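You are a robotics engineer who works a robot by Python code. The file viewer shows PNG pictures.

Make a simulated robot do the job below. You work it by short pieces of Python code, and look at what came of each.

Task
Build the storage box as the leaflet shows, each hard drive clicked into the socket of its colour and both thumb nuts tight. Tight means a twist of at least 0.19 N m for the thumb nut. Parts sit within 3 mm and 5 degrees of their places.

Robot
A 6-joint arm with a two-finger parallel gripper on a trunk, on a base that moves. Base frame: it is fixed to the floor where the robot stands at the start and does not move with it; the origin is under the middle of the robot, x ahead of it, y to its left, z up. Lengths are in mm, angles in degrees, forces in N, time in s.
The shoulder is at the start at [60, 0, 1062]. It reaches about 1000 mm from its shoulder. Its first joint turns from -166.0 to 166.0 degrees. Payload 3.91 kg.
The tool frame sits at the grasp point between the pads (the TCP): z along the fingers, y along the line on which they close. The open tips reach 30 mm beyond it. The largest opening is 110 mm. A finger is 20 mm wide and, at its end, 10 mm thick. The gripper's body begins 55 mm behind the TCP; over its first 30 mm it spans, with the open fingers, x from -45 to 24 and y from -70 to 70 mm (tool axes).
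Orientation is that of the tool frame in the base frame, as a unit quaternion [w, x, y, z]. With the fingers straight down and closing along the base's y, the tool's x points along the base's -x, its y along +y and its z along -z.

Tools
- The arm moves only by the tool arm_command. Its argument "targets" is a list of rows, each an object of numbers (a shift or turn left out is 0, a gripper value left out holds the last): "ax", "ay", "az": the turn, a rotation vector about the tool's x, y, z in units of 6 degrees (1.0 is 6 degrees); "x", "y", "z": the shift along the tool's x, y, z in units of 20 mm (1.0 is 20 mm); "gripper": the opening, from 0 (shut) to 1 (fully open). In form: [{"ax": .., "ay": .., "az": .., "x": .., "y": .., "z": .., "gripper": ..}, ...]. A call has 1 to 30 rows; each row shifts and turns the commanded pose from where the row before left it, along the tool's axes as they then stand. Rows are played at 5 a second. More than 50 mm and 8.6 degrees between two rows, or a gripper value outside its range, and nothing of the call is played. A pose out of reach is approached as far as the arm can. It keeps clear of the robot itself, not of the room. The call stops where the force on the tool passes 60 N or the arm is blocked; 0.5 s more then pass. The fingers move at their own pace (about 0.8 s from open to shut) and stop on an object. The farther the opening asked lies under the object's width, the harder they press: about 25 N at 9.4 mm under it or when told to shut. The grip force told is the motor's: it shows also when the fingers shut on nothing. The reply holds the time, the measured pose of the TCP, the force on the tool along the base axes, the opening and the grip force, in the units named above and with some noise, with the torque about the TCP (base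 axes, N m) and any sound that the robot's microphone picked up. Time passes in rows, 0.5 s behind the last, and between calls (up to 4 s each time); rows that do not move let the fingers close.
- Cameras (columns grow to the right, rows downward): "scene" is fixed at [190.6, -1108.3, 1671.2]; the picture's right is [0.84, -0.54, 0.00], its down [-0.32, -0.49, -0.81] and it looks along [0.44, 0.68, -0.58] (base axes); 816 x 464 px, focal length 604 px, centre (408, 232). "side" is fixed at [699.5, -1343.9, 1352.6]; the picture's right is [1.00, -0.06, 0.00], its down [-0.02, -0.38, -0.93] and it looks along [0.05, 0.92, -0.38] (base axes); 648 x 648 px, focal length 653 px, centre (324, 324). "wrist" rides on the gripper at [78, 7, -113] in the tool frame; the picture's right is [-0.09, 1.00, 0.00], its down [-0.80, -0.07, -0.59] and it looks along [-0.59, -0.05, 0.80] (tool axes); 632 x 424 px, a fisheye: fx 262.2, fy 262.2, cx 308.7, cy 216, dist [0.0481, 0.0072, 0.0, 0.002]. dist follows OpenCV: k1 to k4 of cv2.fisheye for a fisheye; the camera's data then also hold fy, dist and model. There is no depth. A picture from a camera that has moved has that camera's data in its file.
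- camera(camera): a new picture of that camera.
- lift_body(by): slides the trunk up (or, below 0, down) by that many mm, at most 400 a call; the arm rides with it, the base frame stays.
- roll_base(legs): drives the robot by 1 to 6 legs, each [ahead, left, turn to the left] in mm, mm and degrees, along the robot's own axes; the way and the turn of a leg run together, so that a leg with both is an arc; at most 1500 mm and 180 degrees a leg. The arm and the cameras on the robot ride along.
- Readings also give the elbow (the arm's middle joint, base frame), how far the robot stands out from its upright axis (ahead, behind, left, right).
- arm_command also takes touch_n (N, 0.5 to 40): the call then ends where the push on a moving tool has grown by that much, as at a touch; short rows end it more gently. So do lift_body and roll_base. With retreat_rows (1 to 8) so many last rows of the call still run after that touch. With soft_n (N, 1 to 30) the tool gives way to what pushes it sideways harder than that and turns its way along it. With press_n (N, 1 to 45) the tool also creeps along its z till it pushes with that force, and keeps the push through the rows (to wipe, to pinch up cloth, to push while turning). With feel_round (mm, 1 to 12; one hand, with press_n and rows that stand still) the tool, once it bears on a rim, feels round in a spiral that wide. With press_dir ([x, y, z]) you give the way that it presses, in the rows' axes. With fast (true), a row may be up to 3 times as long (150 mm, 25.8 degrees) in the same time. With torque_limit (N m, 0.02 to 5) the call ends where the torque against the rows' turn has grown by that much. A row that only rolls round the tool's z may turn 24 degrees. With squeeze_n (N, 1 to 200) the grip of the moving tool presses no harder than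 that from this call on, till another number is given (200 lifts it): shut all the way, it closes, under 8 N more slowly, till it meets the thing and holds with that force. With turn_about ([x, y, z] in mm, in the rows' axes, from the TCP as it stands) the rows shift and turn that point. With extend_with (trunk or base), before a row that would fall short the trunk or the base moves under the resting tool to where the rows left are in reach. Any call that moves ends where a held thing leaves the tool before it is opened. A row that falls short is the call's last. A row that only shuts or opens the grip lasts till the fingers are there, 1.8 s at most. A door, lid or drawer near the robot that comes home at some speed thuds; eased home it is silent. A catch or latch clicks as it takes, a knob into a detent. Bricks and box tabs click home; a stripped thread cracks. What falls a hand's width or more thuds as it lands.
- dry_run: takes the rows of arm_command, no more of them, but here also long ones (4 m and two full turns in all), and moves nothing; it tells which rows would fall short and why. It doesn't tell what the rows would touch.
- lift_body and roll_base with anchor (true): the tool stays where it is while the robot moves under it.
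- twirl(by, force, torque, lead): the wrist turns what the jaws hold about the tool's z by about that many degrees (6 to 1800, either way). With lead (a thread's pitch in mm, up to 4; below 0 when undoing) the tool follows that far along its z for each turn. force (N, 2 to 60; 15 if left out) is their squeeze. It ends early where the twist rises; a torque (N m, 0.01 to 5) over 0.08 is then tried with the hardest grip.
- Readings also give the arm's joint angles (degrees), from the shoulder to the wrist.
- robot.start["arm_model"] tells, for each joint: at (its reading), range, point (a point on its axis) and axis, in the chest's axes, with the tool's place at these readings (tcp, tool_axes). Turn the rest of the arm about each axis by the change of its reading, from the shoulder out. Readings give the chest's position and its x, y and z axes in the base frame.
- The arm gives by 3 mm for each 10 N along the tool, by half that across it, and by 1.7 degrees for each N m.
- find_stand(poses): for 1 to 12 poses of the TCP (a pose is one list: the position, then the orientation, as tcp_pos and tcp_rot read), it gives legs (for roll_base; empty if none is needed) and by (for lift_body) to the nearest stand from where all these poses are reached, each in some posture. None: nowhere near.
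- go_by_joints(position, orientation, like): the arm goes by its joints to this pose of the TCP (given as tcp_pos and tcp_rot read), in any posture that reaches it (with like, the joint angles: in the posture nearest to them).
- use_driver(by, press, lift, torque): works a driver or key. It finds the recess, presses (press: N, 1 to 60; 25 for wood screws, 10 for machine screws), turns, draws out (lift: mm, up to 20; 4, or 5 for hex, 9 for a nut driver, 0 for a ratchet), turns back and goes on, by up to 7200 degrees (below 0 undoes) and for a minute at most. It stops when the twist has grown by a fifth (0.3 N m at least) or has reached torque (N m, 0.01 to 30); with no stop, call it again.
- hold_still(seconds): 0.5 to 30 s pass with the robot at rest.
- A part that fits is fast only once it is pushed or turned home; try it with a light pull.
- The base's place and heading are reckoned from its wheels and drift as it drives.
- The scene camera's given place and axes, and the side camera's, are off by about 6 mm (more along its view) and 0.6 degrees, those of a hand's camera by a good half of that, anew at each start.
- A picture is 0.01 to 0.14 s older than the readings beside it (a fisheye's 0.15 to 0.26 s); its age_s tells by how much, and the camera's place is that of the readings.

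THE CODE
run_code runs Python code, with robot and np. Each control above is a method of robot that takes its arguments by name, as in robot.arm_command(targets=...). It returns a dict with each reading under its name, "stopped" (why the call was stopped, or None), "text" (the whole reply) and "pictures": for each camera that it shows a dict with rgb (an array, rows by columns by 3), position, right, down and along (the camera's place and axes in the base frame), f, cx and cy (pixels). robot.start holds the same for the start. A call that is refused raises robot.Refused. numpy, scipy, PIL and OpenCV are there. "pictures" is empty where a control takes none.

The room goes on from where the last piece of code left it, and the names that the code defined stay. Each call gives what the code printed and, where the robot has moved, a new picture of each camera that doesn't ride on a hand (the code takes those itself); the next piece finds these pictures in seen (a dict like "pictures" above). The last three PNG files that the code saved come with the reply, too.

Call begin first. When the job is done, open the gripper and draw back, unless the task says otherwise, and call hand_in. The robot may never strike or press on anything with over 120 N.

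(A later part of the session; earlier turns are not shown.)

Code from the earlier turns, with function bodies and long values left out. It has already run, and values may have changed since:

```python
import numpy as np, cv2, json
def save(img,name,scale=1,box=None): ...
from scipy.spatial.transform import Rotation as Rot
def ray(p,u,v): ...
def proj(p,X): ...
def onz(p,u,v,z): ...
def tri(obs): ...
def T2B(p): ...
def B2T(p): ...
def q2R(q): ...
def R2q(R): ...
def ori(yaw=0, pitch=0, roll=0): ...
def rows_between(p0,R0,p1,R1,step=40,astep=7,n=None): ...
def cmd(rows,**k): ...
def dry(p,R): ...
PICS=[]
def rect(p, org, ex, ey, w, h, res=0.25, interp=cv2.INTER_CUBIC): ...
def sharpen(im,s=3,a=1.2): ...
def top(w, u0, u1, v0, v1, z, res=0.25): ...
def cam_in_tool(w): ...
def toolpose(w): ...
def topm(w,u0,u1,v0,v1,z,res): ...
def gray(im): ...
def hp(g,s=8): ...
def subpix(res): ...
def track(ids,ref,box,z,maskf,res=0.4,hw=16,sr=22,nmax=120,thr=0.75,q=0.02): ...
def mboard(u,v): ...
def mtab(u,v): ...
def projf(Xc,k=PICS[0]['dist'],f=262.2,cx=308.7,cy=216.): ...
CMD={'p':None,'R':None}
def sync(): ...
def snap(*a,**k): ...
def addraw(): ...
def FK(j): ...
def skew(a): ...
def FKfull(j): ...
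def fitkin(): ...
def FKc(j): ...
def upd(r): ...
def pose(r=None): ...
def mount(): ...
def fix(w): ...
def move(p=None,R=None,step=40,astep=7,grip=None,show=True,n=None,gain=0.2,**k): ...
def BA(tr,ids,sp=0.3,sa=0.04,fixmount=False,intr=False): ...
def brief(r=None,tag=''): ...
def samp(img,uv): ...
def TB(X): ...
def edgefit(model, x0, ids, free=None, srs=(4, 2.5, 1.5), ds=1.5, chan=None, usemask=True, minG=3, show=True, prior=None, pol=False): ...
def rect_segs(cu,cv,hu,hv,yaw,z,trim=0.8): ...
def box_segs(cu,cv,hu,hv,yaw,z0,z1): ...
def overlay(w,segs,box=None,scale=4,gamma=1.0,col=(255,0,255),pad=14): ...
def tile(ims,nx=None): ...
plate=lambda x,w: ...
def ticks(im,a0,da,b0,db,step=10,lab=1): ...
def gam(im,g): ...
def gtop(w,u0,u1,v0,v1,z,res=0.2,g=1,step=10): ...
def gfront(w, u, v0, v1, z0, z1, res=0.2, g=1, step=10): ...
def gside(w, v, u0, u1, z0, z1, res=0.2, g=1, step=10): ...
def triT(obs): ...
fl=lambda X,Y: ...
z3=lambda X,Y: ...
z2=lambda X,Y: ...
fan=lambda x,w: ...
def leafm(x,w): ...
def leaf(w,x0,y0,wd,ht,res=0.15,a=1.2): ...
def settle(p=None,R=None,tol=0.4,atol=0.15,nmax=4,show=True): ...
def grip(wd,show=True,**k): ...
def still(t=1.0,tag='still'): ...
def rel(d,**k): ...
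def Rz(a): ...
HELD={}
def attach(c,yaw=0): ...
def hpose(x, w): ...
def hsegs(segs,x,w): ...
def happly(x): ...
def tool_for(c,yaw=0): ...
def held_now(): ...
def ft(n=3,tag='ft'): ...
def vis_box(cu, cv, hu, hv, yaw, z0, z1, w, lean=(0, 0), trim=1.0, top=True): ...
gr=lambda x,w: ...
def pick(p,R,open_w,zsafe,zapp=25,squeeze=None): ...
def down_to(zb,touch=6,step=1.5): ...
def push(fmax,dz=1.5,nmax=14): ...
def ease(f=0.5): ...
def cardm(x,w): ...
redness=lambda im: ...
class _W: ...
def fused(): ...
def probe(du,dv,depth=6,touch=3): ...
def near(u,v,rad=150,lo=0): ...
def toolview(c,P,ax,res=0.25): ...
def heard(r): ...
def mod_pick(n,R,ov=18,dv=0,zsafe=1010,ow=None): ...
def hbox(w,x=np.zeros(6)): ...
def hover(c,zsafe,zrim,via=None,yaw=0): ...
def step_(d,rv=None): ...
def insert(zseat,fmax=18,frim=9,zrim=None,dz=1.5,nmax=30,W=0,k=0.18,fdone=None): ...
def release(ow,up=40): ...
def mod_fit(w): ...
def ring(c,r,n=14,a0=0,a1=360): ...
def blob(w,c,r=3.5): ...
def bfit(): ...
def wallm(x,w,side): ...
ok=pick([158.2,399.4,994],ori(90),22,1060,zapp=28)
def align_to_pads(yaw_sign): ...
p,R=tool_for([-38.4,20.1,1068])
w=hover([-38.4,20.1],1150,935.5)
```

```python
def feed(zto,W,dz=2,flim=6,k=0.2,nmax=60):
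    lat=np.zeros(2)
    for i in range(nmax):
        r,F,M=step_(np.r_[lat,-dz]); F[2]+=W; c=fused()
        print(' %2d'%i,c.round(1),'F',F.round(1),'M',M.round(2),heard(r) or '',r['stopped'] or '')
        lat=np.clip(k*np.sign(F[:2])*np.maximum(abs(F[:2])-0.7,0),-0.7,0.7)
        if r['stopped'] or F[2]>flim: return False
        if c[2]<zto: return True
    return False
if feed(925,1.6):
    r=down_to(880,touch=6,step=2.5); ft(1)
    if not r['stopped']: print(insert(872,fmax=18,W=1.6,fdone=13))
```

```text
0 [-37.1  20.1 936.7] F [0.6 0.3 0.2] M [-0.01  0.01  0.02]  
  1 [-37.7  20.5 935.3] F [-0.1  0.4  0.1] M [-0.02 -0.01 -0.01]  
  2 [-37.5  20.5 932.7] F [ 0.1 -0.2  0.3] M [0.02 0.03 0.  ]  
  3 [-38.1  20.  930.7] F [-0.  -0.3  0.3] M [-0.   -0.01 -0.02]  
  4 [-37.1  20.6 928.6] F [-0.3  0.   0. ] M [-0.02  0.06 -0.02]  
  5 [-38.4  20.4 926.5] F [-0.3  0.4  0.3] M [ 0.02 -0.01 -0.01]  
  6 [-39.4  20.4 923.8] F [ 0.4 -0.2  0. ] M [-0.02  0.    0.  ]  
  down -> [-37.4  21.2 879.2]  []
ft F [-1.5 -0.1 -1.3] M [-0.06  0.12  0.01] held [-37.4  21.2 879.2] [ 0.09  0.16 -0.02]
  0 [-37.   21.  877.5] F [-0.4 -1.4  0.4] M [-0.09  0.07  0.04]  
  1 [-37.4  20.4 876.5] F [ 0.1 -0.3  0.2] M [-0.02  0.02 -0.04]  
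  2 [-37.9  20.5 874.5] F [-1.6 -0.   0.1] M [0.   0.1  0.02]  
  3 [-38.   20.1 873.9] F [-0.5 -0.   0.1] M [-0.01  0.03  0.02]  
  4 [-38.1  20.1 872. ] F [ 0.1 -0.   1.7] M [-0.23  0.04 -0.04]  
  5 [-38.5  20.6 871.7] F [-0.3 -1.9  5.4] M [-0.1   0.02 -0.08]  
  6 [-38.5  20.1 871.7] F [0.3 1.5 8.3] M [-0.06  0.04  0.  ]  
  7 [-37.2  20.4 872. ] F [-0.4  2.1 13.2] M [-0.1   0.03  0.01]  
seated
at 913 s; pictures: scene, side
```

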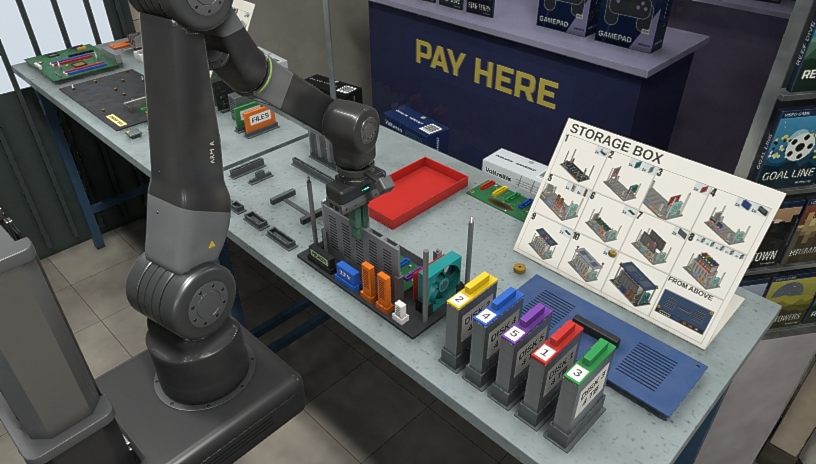

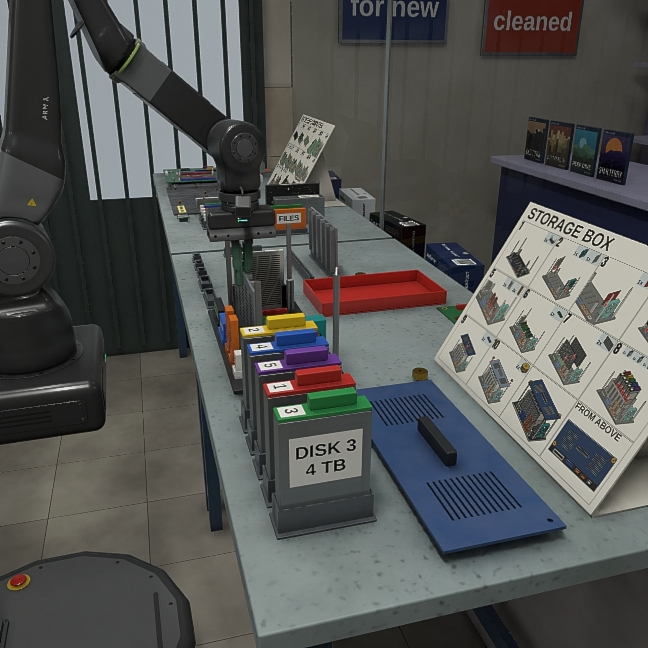

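```python
release(18,40); move([-38,20,1120],show=False); move([100,300,1120],ori(0),show=False); move([200,399,1080],ori(-90),show=False)
ok=pick([212.1,399.4,994],ori(-90),22,1060,zapp=28)
if ok:
    attach([212.1,399.4,863.5],0); HELD['dim']=(2.0,108.8,124.7); print(HELD['c']); align_to_pads(1)
    r=rel([0,0,30],step=2.5,touch_n=12); still()
    if not r['stopped']:
        rel([0,0,30],step=10,show=False); move([100,399,1060],ori(-90),step=20,show=False); w=snap(n=3)
        save(tile([overlay(w,hbox(w),(265,0,345,130),7,1),overlay(w,[],(265,0,345,130),7,1)]),'a.png')
```

```text
eased t=914 p [ -38.2   19.2 1003. ] ypr [90.   0.  -0.3] F [0.5 2.1 3.9] M [-0.11 -0.06  0.04] w 3.6 gf 24.9 
grip t=915 p [ -38.    19.1 1003. ] ypr [89.9  0.1 -0. ] F [ 0.1 -0.2 -0.1] M [0.01 0.05 0.  ] w 18.5 gf 0.0 
settled 1 t=931 p [212.9 399.3 994.7] ypr [-90.1  -0.1   0.1] F [-0.3 -0.8  0.2] M [0.02 0.01 0.  ] w 22.6 gf 0.0 
grip t=933 p [212.5 399.2 994.5] ypr [-90.1  -0.    0.5] F [1.5 0.3 0.3] M [ 0.03 -0.32  0.01] w 3.6 gf 24.9 
still t=933 p [212.5 399.2 994.5] ypr [-90.1  -0.    0.5] F [ 2.2  0.2 -0.4] M [ 0.   -0.27 -0.04] w 3.6 gf 25.1 
pic 175 cam T [ 219.   484.3 1111.7]
[  0.2   -1.4  130.96]
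 t=937 p [ 212.1  398.7 1024.6] ypr [-90.   0.  -0.] F [-0.7  0.7 -0.6] M [ 0.02 -0.05  0.01] w 3.6 gf 24.9 
still t=938 p [ 212.1  398.7 1024.6] ypr [-90.   0.  -0.] F [ 0.1 -0.1 -1.8] M [ 0.02 -0.01 -0.04] w 3.6 gf 25.0 
pic 176 cam T [ 107.3  483.4 1178.3]
at 941 s; pictures: scene, side, a.png
```

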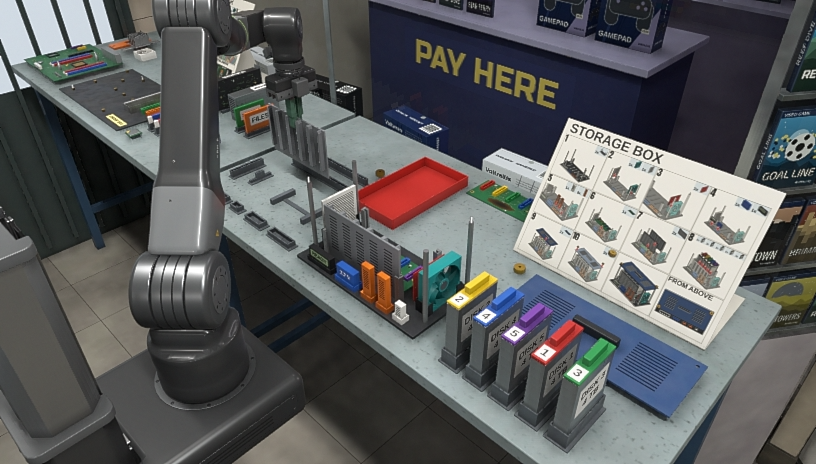

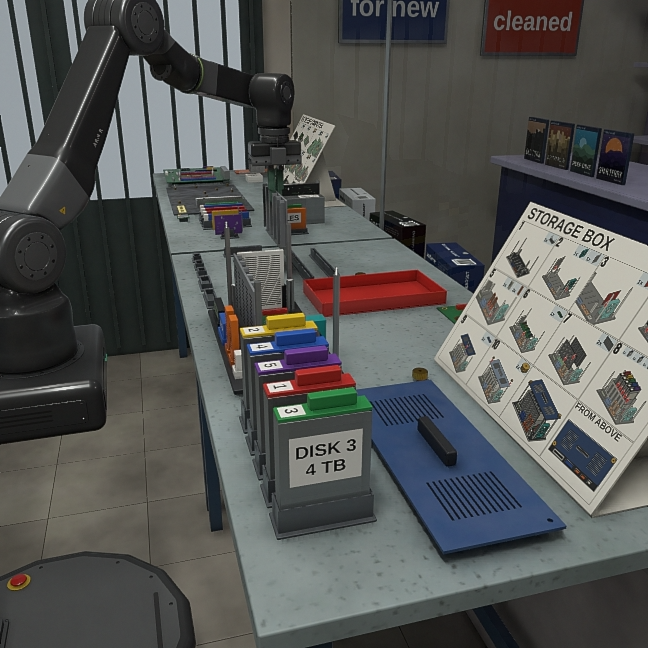

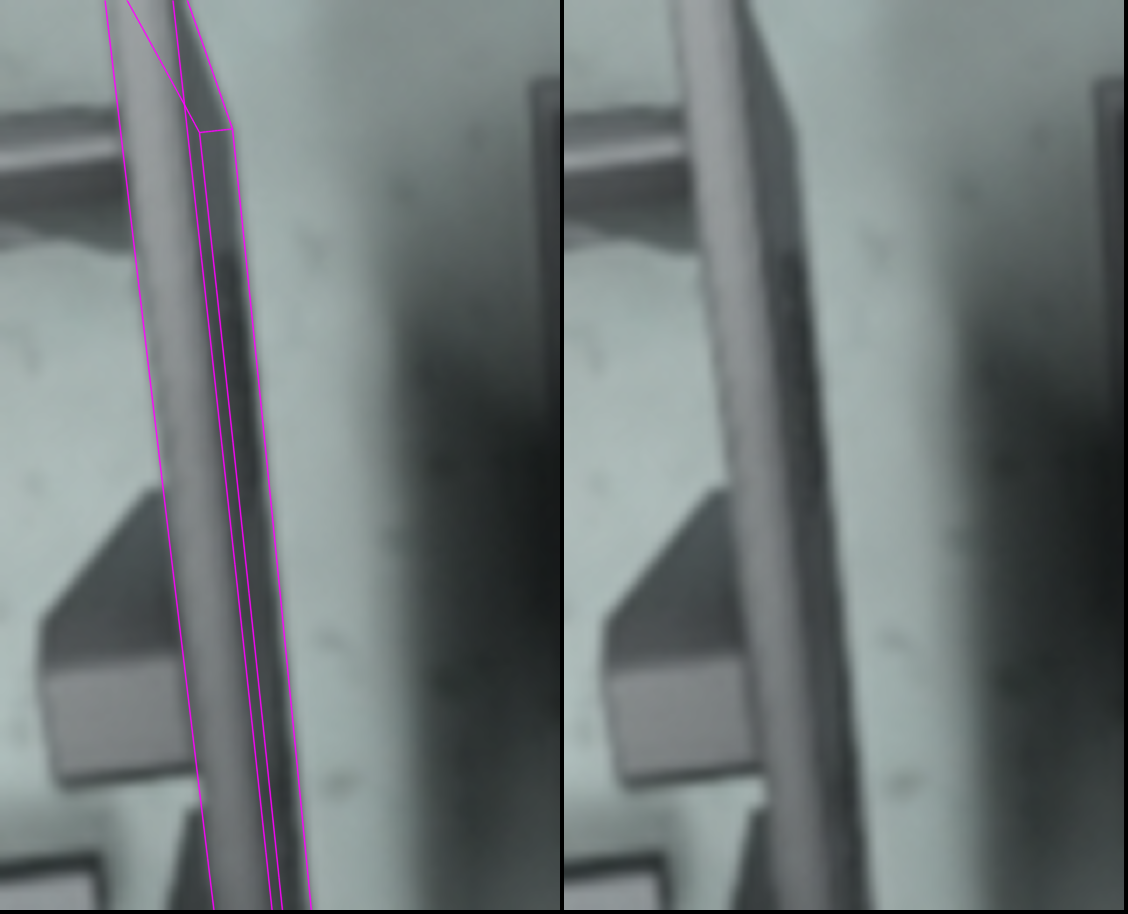

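```python
move([60,399,1200],ori(-90),step=25,show=False)
p,R=tool_for([68.6,20.1,1068]); move(p,R,step=25,show=False)
w=hover([68.6,20.1],1150,935.5)
if w:
    save(tile([overlay(w,hbox(w)[:4],(275,0,345,60),10,0.8),gtop(w,52,85,109,142,935,0.055,0.8,5)]),'a.png')
    if feed(925,1.6):
        r=down_to(880,touch=6,step=2.5); ft(1)
        if not r['stopped']: print(insert(872,fmax=18,W=1.6,fdone=13))
```

```text
settled 2 t=953 p [  68.9   19.3 1070.4] ypr [-90.  -0.   0.] F [ 0.5  0.2 -1. ] M [-0.01 -0.02 -0.01] w 3.6 gf 25.0 
pic 177 cam T [  76.2  104.4 1187.5]
held (array([ 69.  ,  19.54, 939.39]), array([ 0.01, -0.04,  0.  ]))
  0 [ 69.5  20.1 937.2] F [-0.2  0.2  0.5] M [-0.02 -0.01  0.01]  
  1 [ 69.7  19.6 934.9] F [0.2 0.1 0.2] M [0.01 0.01 0.01]  
  2 [ 69.   20.1 933.2] F [-0.  0.  0.] M [ 0.02 -0.   -0.01]  
  3 [ 67.8  19.2 931.1] F [-0.2 -0.   0.1] M [-0.   -0.02 -0.02]  
  4 [ 67.8  19.4 928.9] F [ 0.1 -0.1 -0.1] M [0.02 0.01 0.01]  
  5 [ 68.1  19.1 926.5] F [-0.1  0.4 -0.2] M [0.02 0.01 0.  ]  
  6 [ 67.5  19.2 924.5] F [-0.1 -0.3  0.3] M [-0.03 -0.    0.01]  
  down -> [ 68.   19.4 879.2]  []
ft F [-0.1 -0.1 -1.4] M [ 0.01 -0.01  0.  ] held [ 68.   19.4 879.2] [-0.01  0.08 -0.1 ]
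  0 [ 67.4  20.2 878. ] F [ 0.2  0.2 -0.1] M [-0.   -0.01 -0.02]  
  1 [ 68.1  19.  876.1] F [ 0.1 -0.1  0.1] M [-0.02 -0.01 -0.01]  
  2 [ 68.8  19.9 874.7] F [-0.1  0.1  0.1] M [ 0.01 -0.    0.01]  
  3 [ 68.7  19.6 873. ] F [0.3 0.2 0.1] M [0.02 0.03 0.02]  
  4 [ 68.7  20.2 872.6] F [0.2 0.1 0.1] M [ 0.01  0.04 -0.01]  
  5 [ 68.8  19.  871.2] F [0.1 0.5 2.3] M [-0.23 -0.   -0.05]  
  6 [ 69.3  19.2 871. ] F [-0.6  0.6  5.8] M [-0.06  0.07 -0.02]  
  7 [ 69.3  19.2 871. ] F [-0.9  1.5  8. ] M [-0.05  0.07 -0.04]  
  8 [ 69.3  19.2 871. ] F [-0.9  1.5 12.9] M [-0.06  0.11  0.03]  
  9 [ 70.1  19.3 871.3] F [-1.3  1.7 15.1] M [-0.02  0.12 -0.02]  
seated
at 974 s; pictures: scene, side, a.png
```

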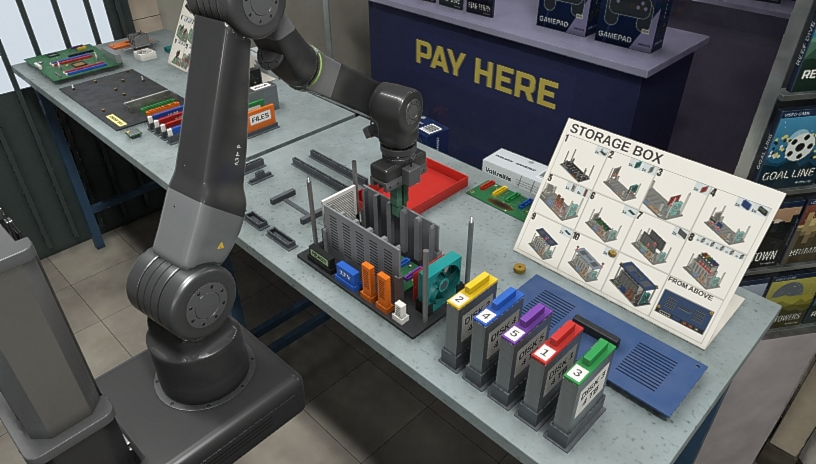

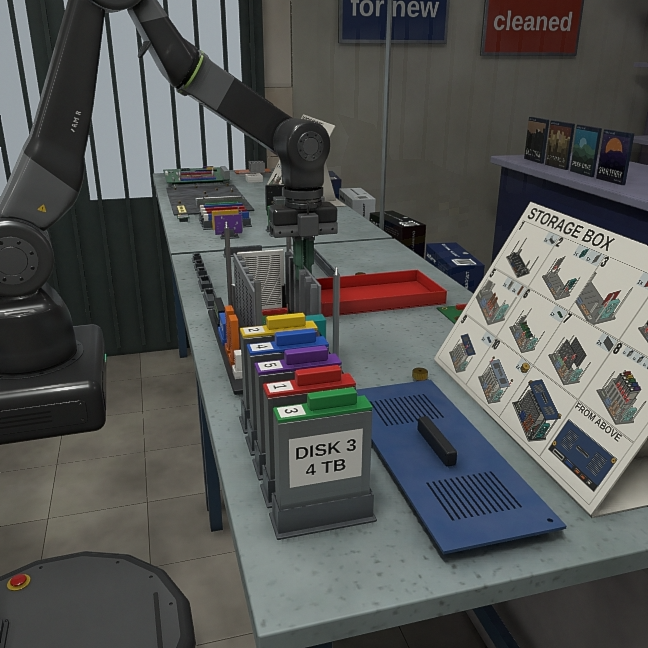

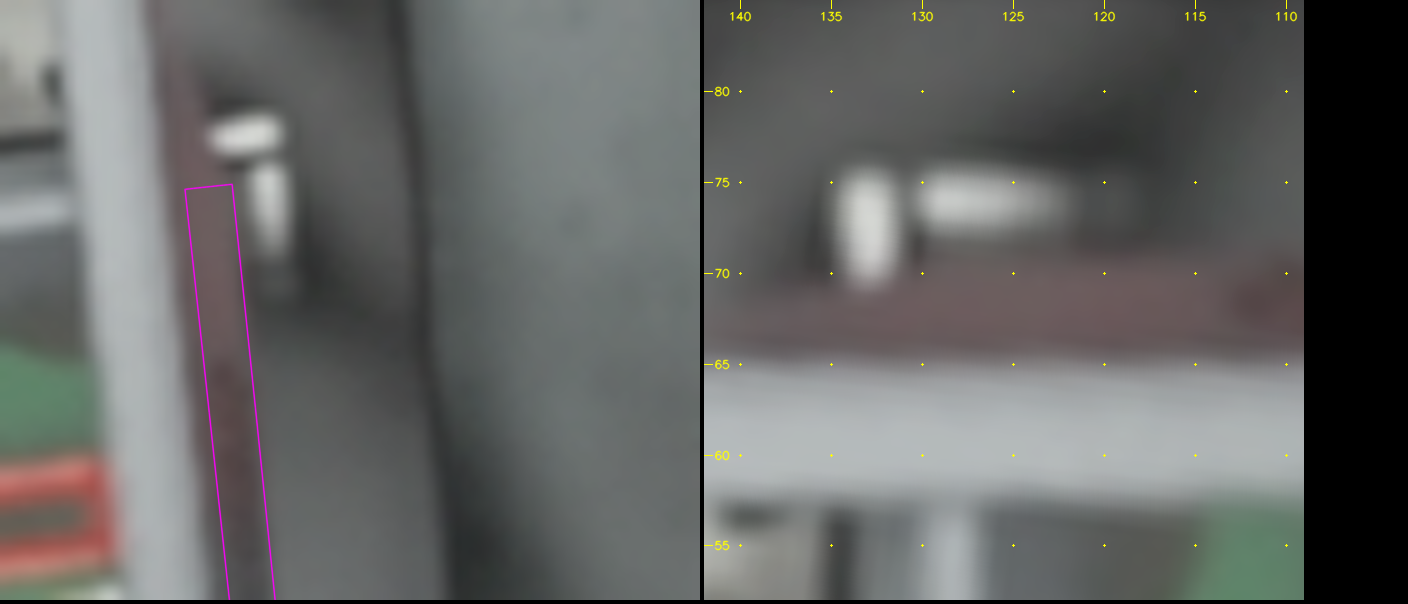

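```python
release(18,45); move([68,20,1085],show=False,grip=110)
c9=len(PICS)
for p,y in [([15,-30,1085],-90),([15,20,1085],0),([70,20,1085],0),([15,70,1085],90),([15,20,1085],90)]:
    move(p,ori(y),show=False); snap()
move([15,-100,1110],ori(0),show=False)
c10=len(PICS)
for p,y,pt in [([40,-300,1110],0,0),([40,-420,1110],0,0),([-40,-420,1110],0,0),([-40,-300,1110],0,0),([-130,-370,1060],0,15)]:
    if pt: move([-130,-370,1110],ori(0),show=False)
    move(p,ori(y,pt),show=False); snap()
move([-130,-370,1110],ori(0),show=False)
CA=edgefit(lambda x,w:wallm(x,w,1),[-38,20,2,108.3,0,996.5,12],range(c9,c9+5),srs=(3,2,1.2),ds=1,minG=5)
CB=edgefit(lambda x,w:wallm(x,w,-1),[68,20,2,108.3,0,996.5,12],range(c9,c9+5),srs=(3,2,1.2),ds=1,minG=5)
save(gtop(c9+2,-50,80,-100,140,996.5,0.18,0.8),'a.png')
save(tile([gtop(c10,-100,40,-380,-230,1008,0.22,0.8),gtop(c10+1,-100,40,-510,-360,1008,0.22,0.8)]),'b.png')
save(gfront(c10+4,-75,-510,-230,850,1040,0.2,0.7),'c.png')
```

```text
eased t=975 p [  69.1   19.  1002.4] ypr [-89.9   0.1  -0.1] F [-0.4  1.4  1.1] M [-0.06  0.02 -0.03] w 3.6 gf 24.6 
grip t=976 p [  69.2   19.6 1001.7] ypr [-90.   -0.1   0.1] F [-0.2  0.3  0.7] M [-0.03  0.03 -0.02] w 18.5 gf 0.0 
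pic 178 cam T [  20.9   56.  1203.9]
pic 179 cam T [ -70.5   26.7 1201.6]
pic 180 cam T [ -15.3   26.4 1201.8]
pic 181 cam T [   7.7  -13.6 1202.2]
pic 182 cam T [   7.9  -64.6 1201.1]
pic 183 cam T [ -45.1 -290.4 1224.1]
pic 184 cam T [ -46.5 -412.7 1225. ]
pic 185 cam T [-126.3 -414.6 1227.4]
pic 186 cam T [-127.  -293.3 1227.9]
pic 187 cam T [-242.5 -362.9 1152. ]
fit [-37.5   19.52   1.91 108.76  -0.07 996.29  12.16] n 1776 med 0.18
fit [ 67.1   19.59   1.62 108.81  -0.13 995.1   12.03] n 1312 med 0.19
at 1006 s; pictures: scene, side, a.png, b.png, c.png
```

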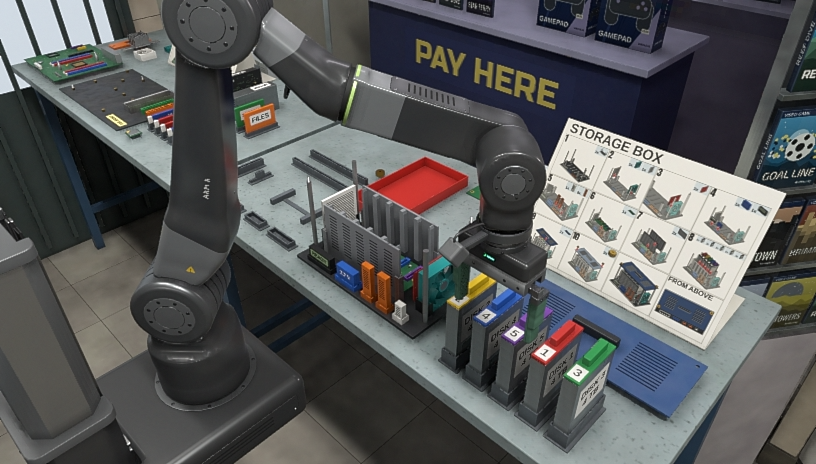

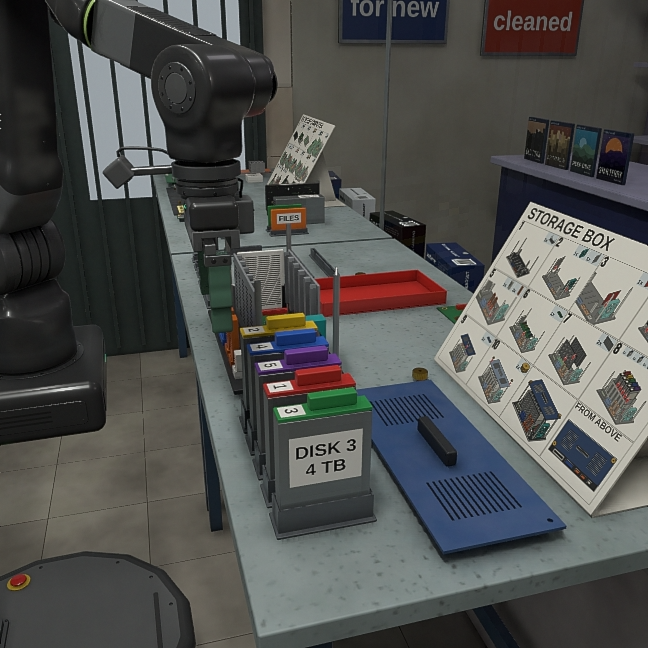

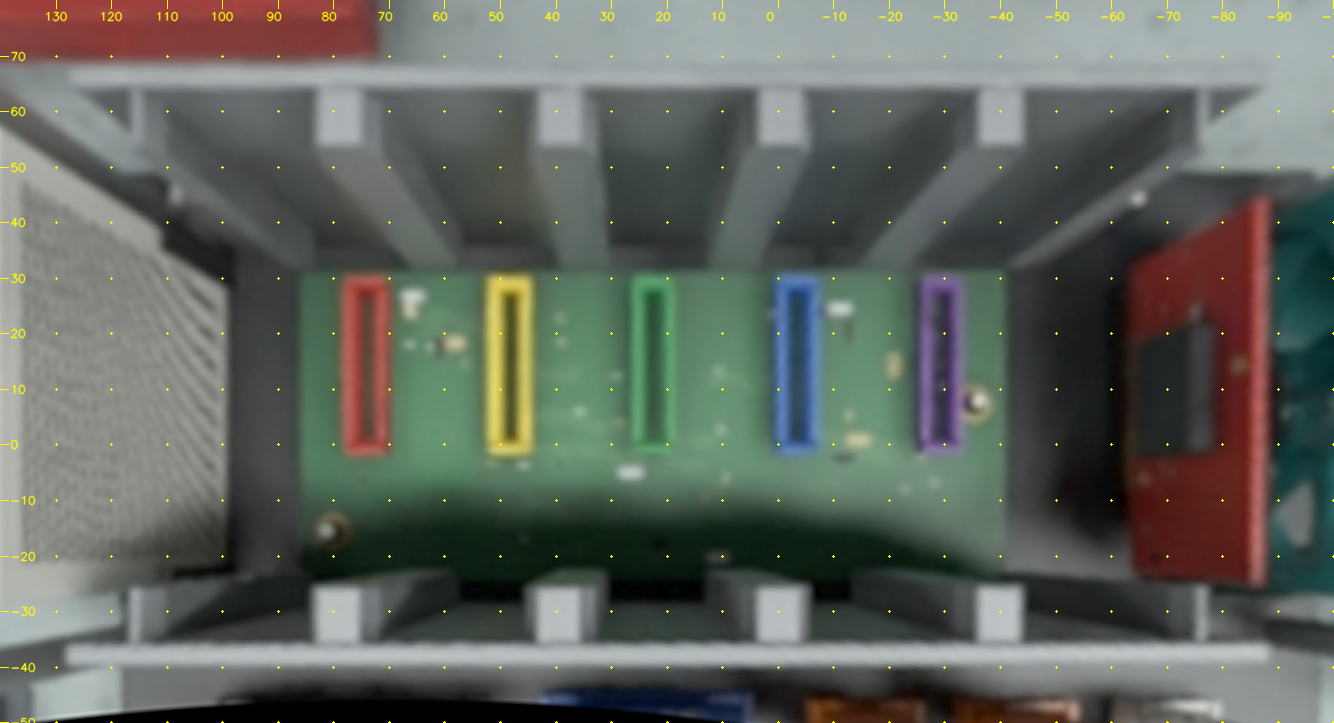

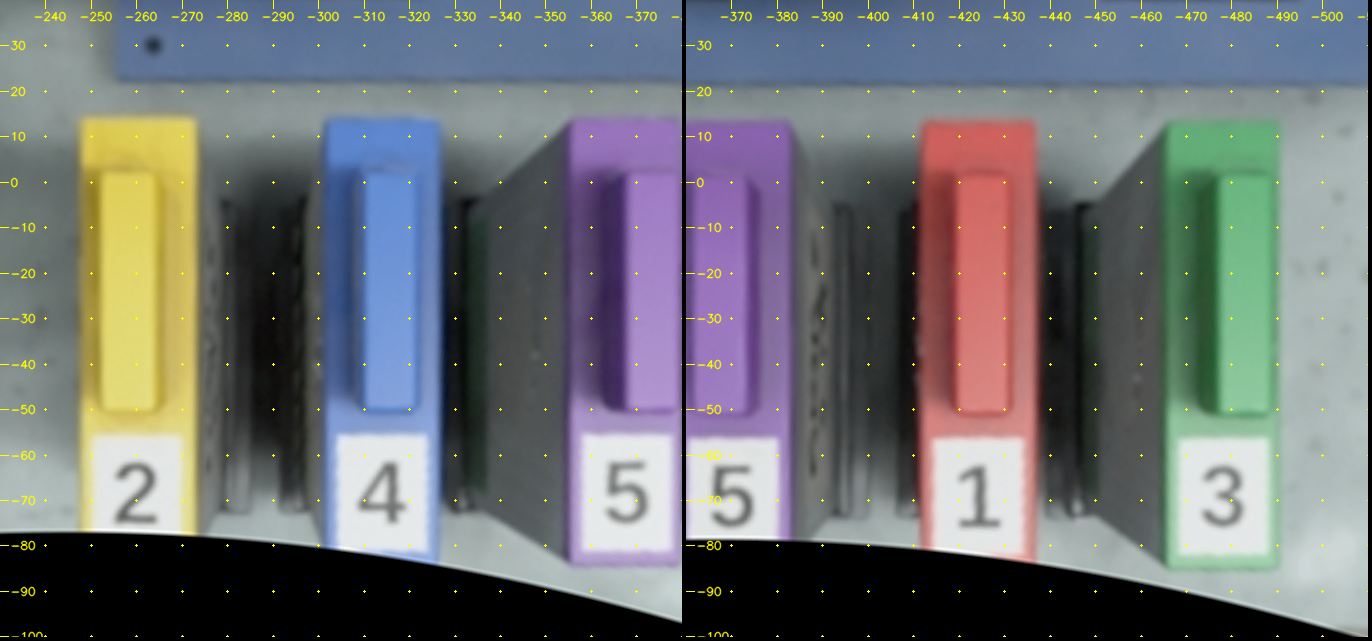

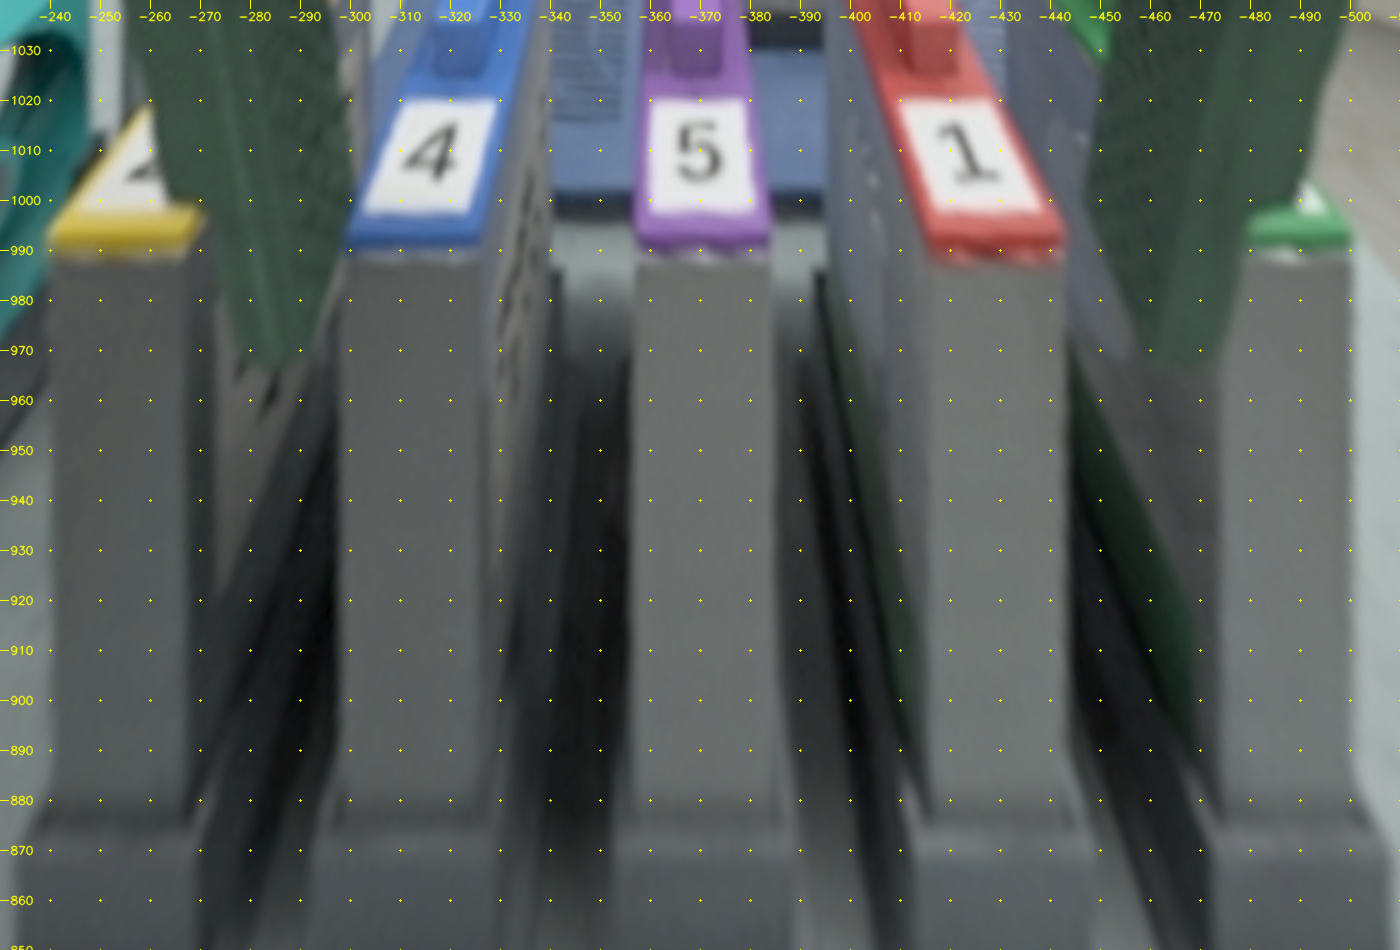

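```python
DR={};HD={}
di=[183,184,185,186,187,10,11]
for n,v in dict(yellow=-260,blue=-315,purple=-370,red=-425,green=-480).items():
    def capm(x,w):
        s_=rect_segs(*x,trim=1.5); a=s_[1]; b=s_[3]
        L=lambda s,t0,t1:(s[0]+(s[1]-s[0])*t0,s[0]+(s[1]-s[0])*t1)
        return [s_[0],s_[2],L(a,0,0.3),L(a,0.9,1),L(b,0.7,1),L(b,0,0.1)]
    DR[n]=edgefit(capm,[-35,v,50.5,13,0,1003],di,srs=(4,3,2,1.5),ds=0.8,minG=8)
    HD[n]=edgefit(lambda x,w:rect_segs(*x,trim=2),[-25,v,25,6,0,1019],di,srs=(3,2,1.5),ds=0.8,minG=6,free=[0,1,2,3,5])
al=lambda:sum([rect_segs(*DR[n],trim=0)+rect_segs(*HD[n],trim=0) for n in DR],[])
save(tile([overlay(PICS[i],al(),scale=3) for i in (184,186,187)],1),'a.png')
```

```text
fit [ -35.73 -260.     50.78   12.77    0.02 1004.4 ] n 731 med 0.18
fit [ -25.23 -260.19   24.48    5.92    0.   1020.17] n 736 med 0.25
fit [ -33.64 -315.87   48.45   11.65   -0.05 1004.09] n 575 med 0.3
fit [ -25.63 -314.89   24.69    5.65    0.   1019.62] n 728 med 0.23
fit [ -35.35 -369.49   50.42   12.49    0.03 1003.56] n 733 med 0.26
fit [ -25.48 -369.71   24.68    5.55    0.   1019.23] n 788 med 0.25
fit [ -33.47 -423.59   48.49   11.9    -0.1  1004.43] n 676 med 0.24
fit [ -24.77 -425.03   25.31    5.93    0.   1018.83] n 723 med 0.13
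fit [ -33.62 -478.41   48.93   11.66    0.01 1003.92] n 656 med 0.37
fit [ -25.07 -480.46   24.61    6.26    0.   1018.24] n 778 med 0.25
at 1006 s; pictures: a.png
```

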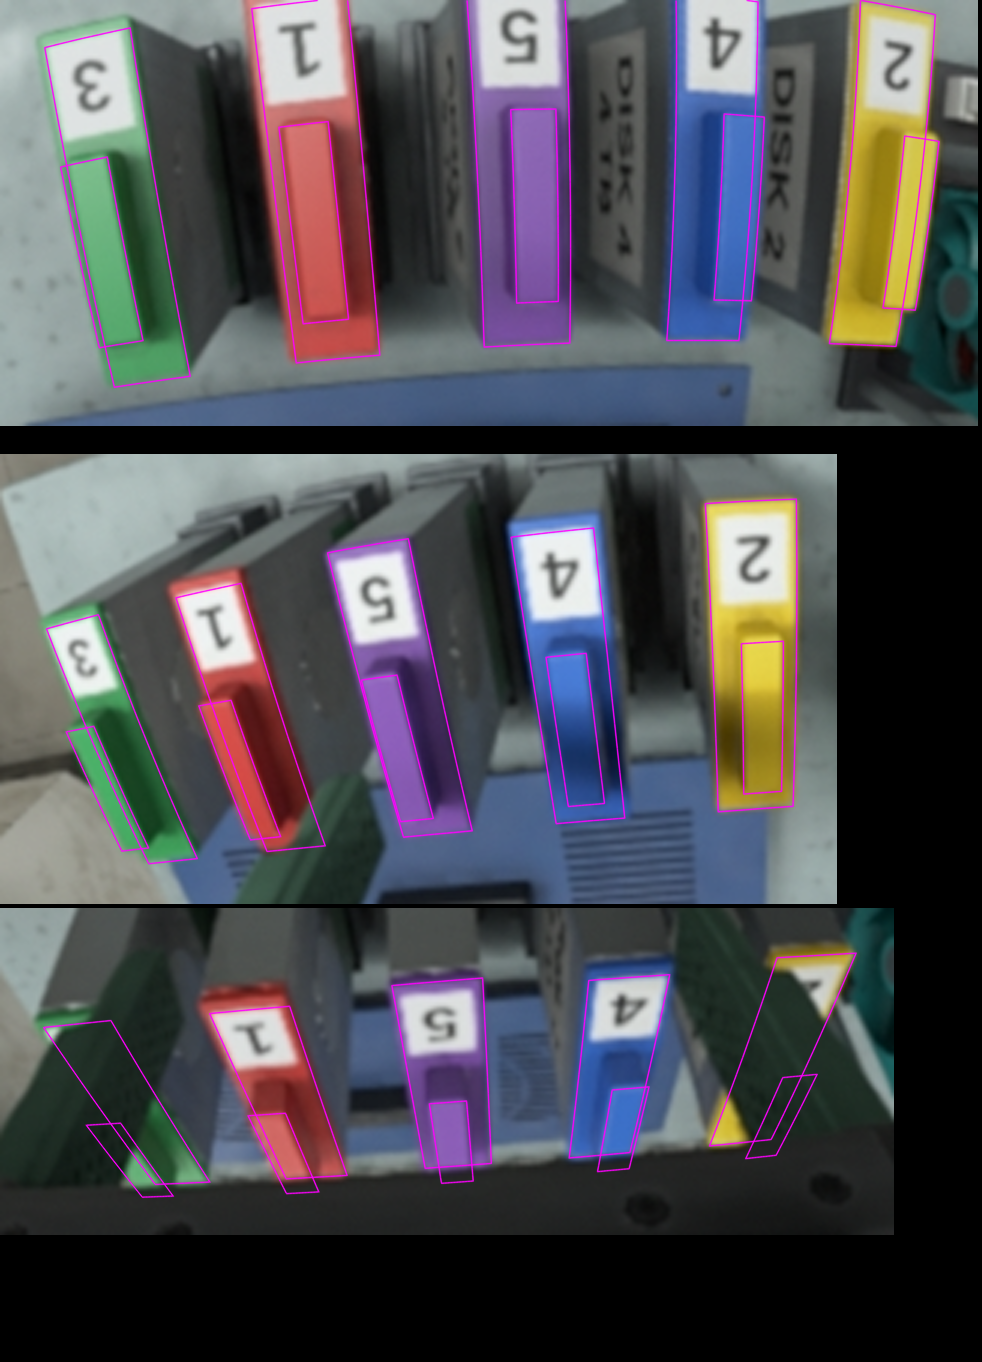

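```python
DV=dict(yellow=-260,blue=-315,purple=-369.9,red=-425,green=-480.2); DT=dict(red=100,yellow=60,green=20,blue=-20,purple=-60)
def drive_pick(n):
    ok=pick([-34,DV[n],1036],ori(0),30,1110,zapp=22)
    if not ok: return None
    attach([-35.4,DV[n],871],0); HELD['dim']=(50.7,13,133)
    R=HELD['R']; a=R[:,1]; HELD['R']=Rot.from_rotvec(np.cross(a,[0,1,0.])).as_matrix()@R; HELD['c'][1]=0
    r=rel([0,0,8],step=1.5,show=False,gain=0); F=still()
    r=rel([0,0,32],step=3,touch_n=8,show=False)
    if r['stopped']: return None
    rel([0,0,100],step=12,show=False); F=still(); HELD['W']=-F[2]
    w=snap(n=3); return w
w=drive_pick('red')
if w:
    print(HELD)
    save(tile([overlay(q,hbox(q),(250,40,370,260),4,0.7) for q in PICS[-3:]]),'a.png')
    sd=robot.camera(camera='side')['pictures']['side']; save(gam(sd['rgb'],0.7),'b.png',4,(230,170,430,420))
```

```text
settled 1 t=1013 p [ -33.9 -424.9 1036.5] ypr [ 0.1  0.1 -0.1] F [-0.9 -0.   0.7] M [0.   0.   0.01] w 30.3 gf 0.1 
grip t=1015 p [ -33.7 -425.  1036.1] ypr [-0.4  0.   0. ] F [-0.1  0.3  0.1] M [ 0.01 -0.    0.01] w 12.6 gf 25.4 
still t=1015 p [ -33.7 -425.  1036.1] ypr [-0.4  0.   0. ] F [0.1 0.7 0.3] M [ 0.01 -0.    0.03] w 12.6 gf 25.1 
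pic 189 cam T [-118.9 -417.  1153.3]
still t=1018 p [ -33.5 -425.2 1045.4] ypr [-0.4  0.1 -0.1] F [-0.2  0.2 -5.9] M [-0.01 -0.01  0.03] w 12.6 gf 25.4 
still t=1024 p [ -32.9 -424.4 1176.7] ypr [-0.4  0.  -0. ] F [ 0.  -0.1 -5.7] M [-0.02  0.   -0.01] w 12.6 gf 25.2 
pic 190 cam T [-118.  -416.5 1293.8]
{'c': array([  1.3,   0. , 165.1]), 'R': array([[-1.,  0.,  0.],
       [ 0.,  1.,  0.],
       [-0.,  0., -1.]]), 'dim': (50.7, 13, 133), 'F0': array([0., 0., 0.]), 'W': np.float64(5.68)}
at 1025 s; pictures: scene, side, a.png, b.png
```

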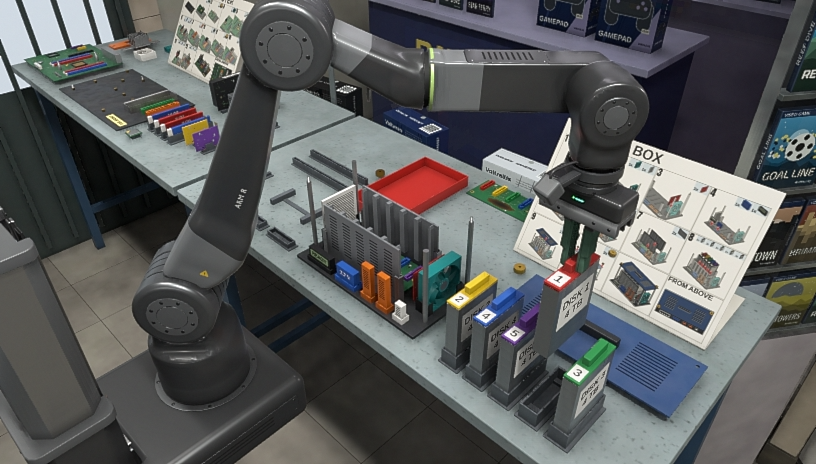

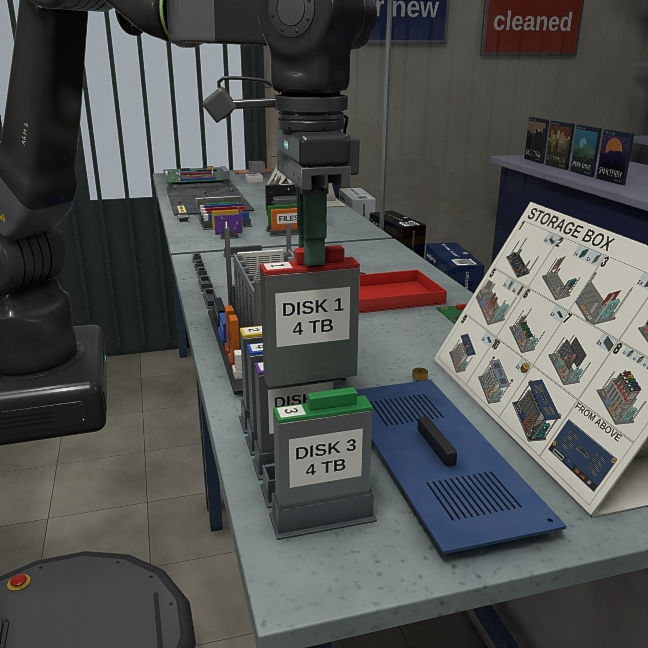

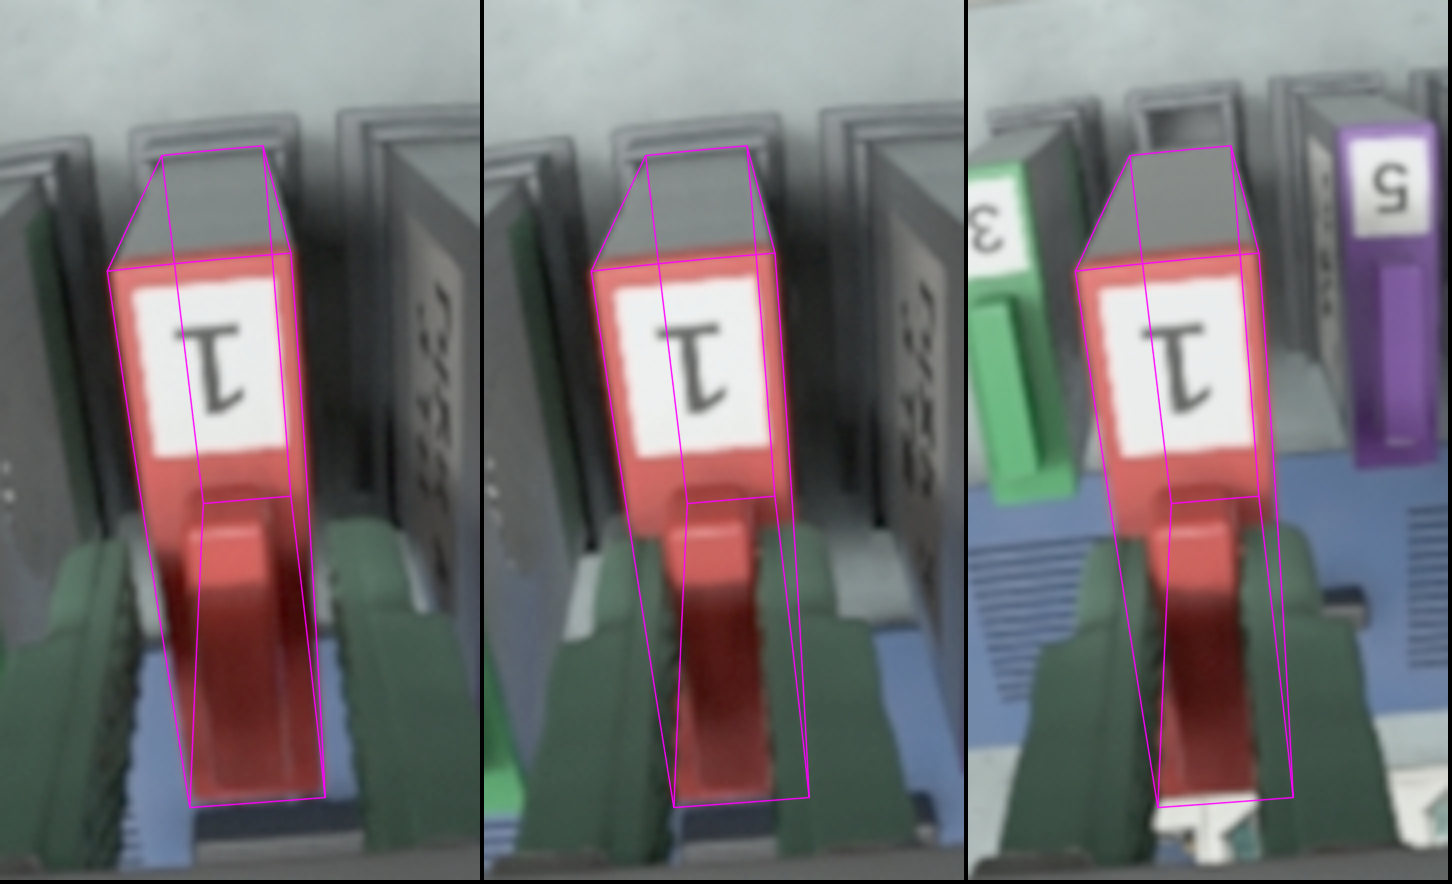

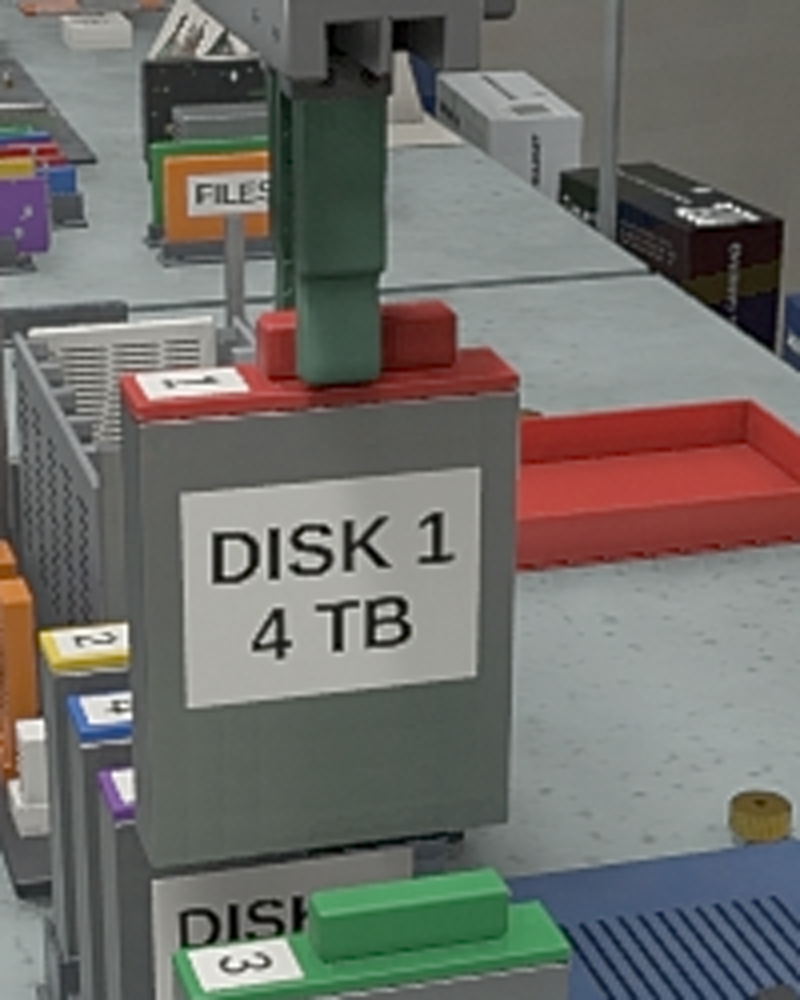

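```python
def drive_hover(n):
    move([CMD['p'][0],CMD['p'][1],1240],step=15,show=False)
    p,R=tool_for([14.9,DT[n]-0.3,1075]); move(p,R,step=18,show=False)
    return hover([14.9,DT[n]-0.3],1200,996.5)
def dfit(w):
    a,b,H=HELD['dim']
    sg=[([-a,-b+2,0],[-a,b-2,0]),([-a,-b,3],[-a,-b,H-10]),([-a,b,3],[-a,b,H-10]),([-a,-b+2,H-3.5],[-a,b-2,H-3.5])]
    return edgefit(lambda x,w:hsegs(sg,x,w),np.zeros(6),[w['id']],free=[0,1,3,4],usemask=False,srs=(1.5,1),ds=0.7)
dfit(w)
w=drive_hover('red')
if w:
    save(tile([overlay(w,hbox(w)[:1]+hbox(w)[4:5],(255,55,355,135),8,0.8),gtop(w,-48,-10,75,125,996.5,0.07,0.8,5)]),'a.png')
    sd=robot.camera(camera='side')['pictures']['side']; save(gam(sd['rgb'],0.7),'b.png',7,(205,190,335,300))
```

```text
fit [ 0.59 -0.22  0.    0.25  0.37  0.  ] n 408 med 0.13
settled 1 t=1037 p [  16.2   99.3 1164.5] ypr [ 0.  -0.  -0.1] F [-0.3 -0.3 -6.8] M [-0.01 -0.02  0.02] w 12.6 gf 25.3 
pic 191 cam T [ -68.9  106.9 1281.7]
held (array([ 14.92,  99.  , 999.44]), array([-0.11, -0.05,  0.03]))
at 1037 s; pictures: scene, side, a.png, b.png
```

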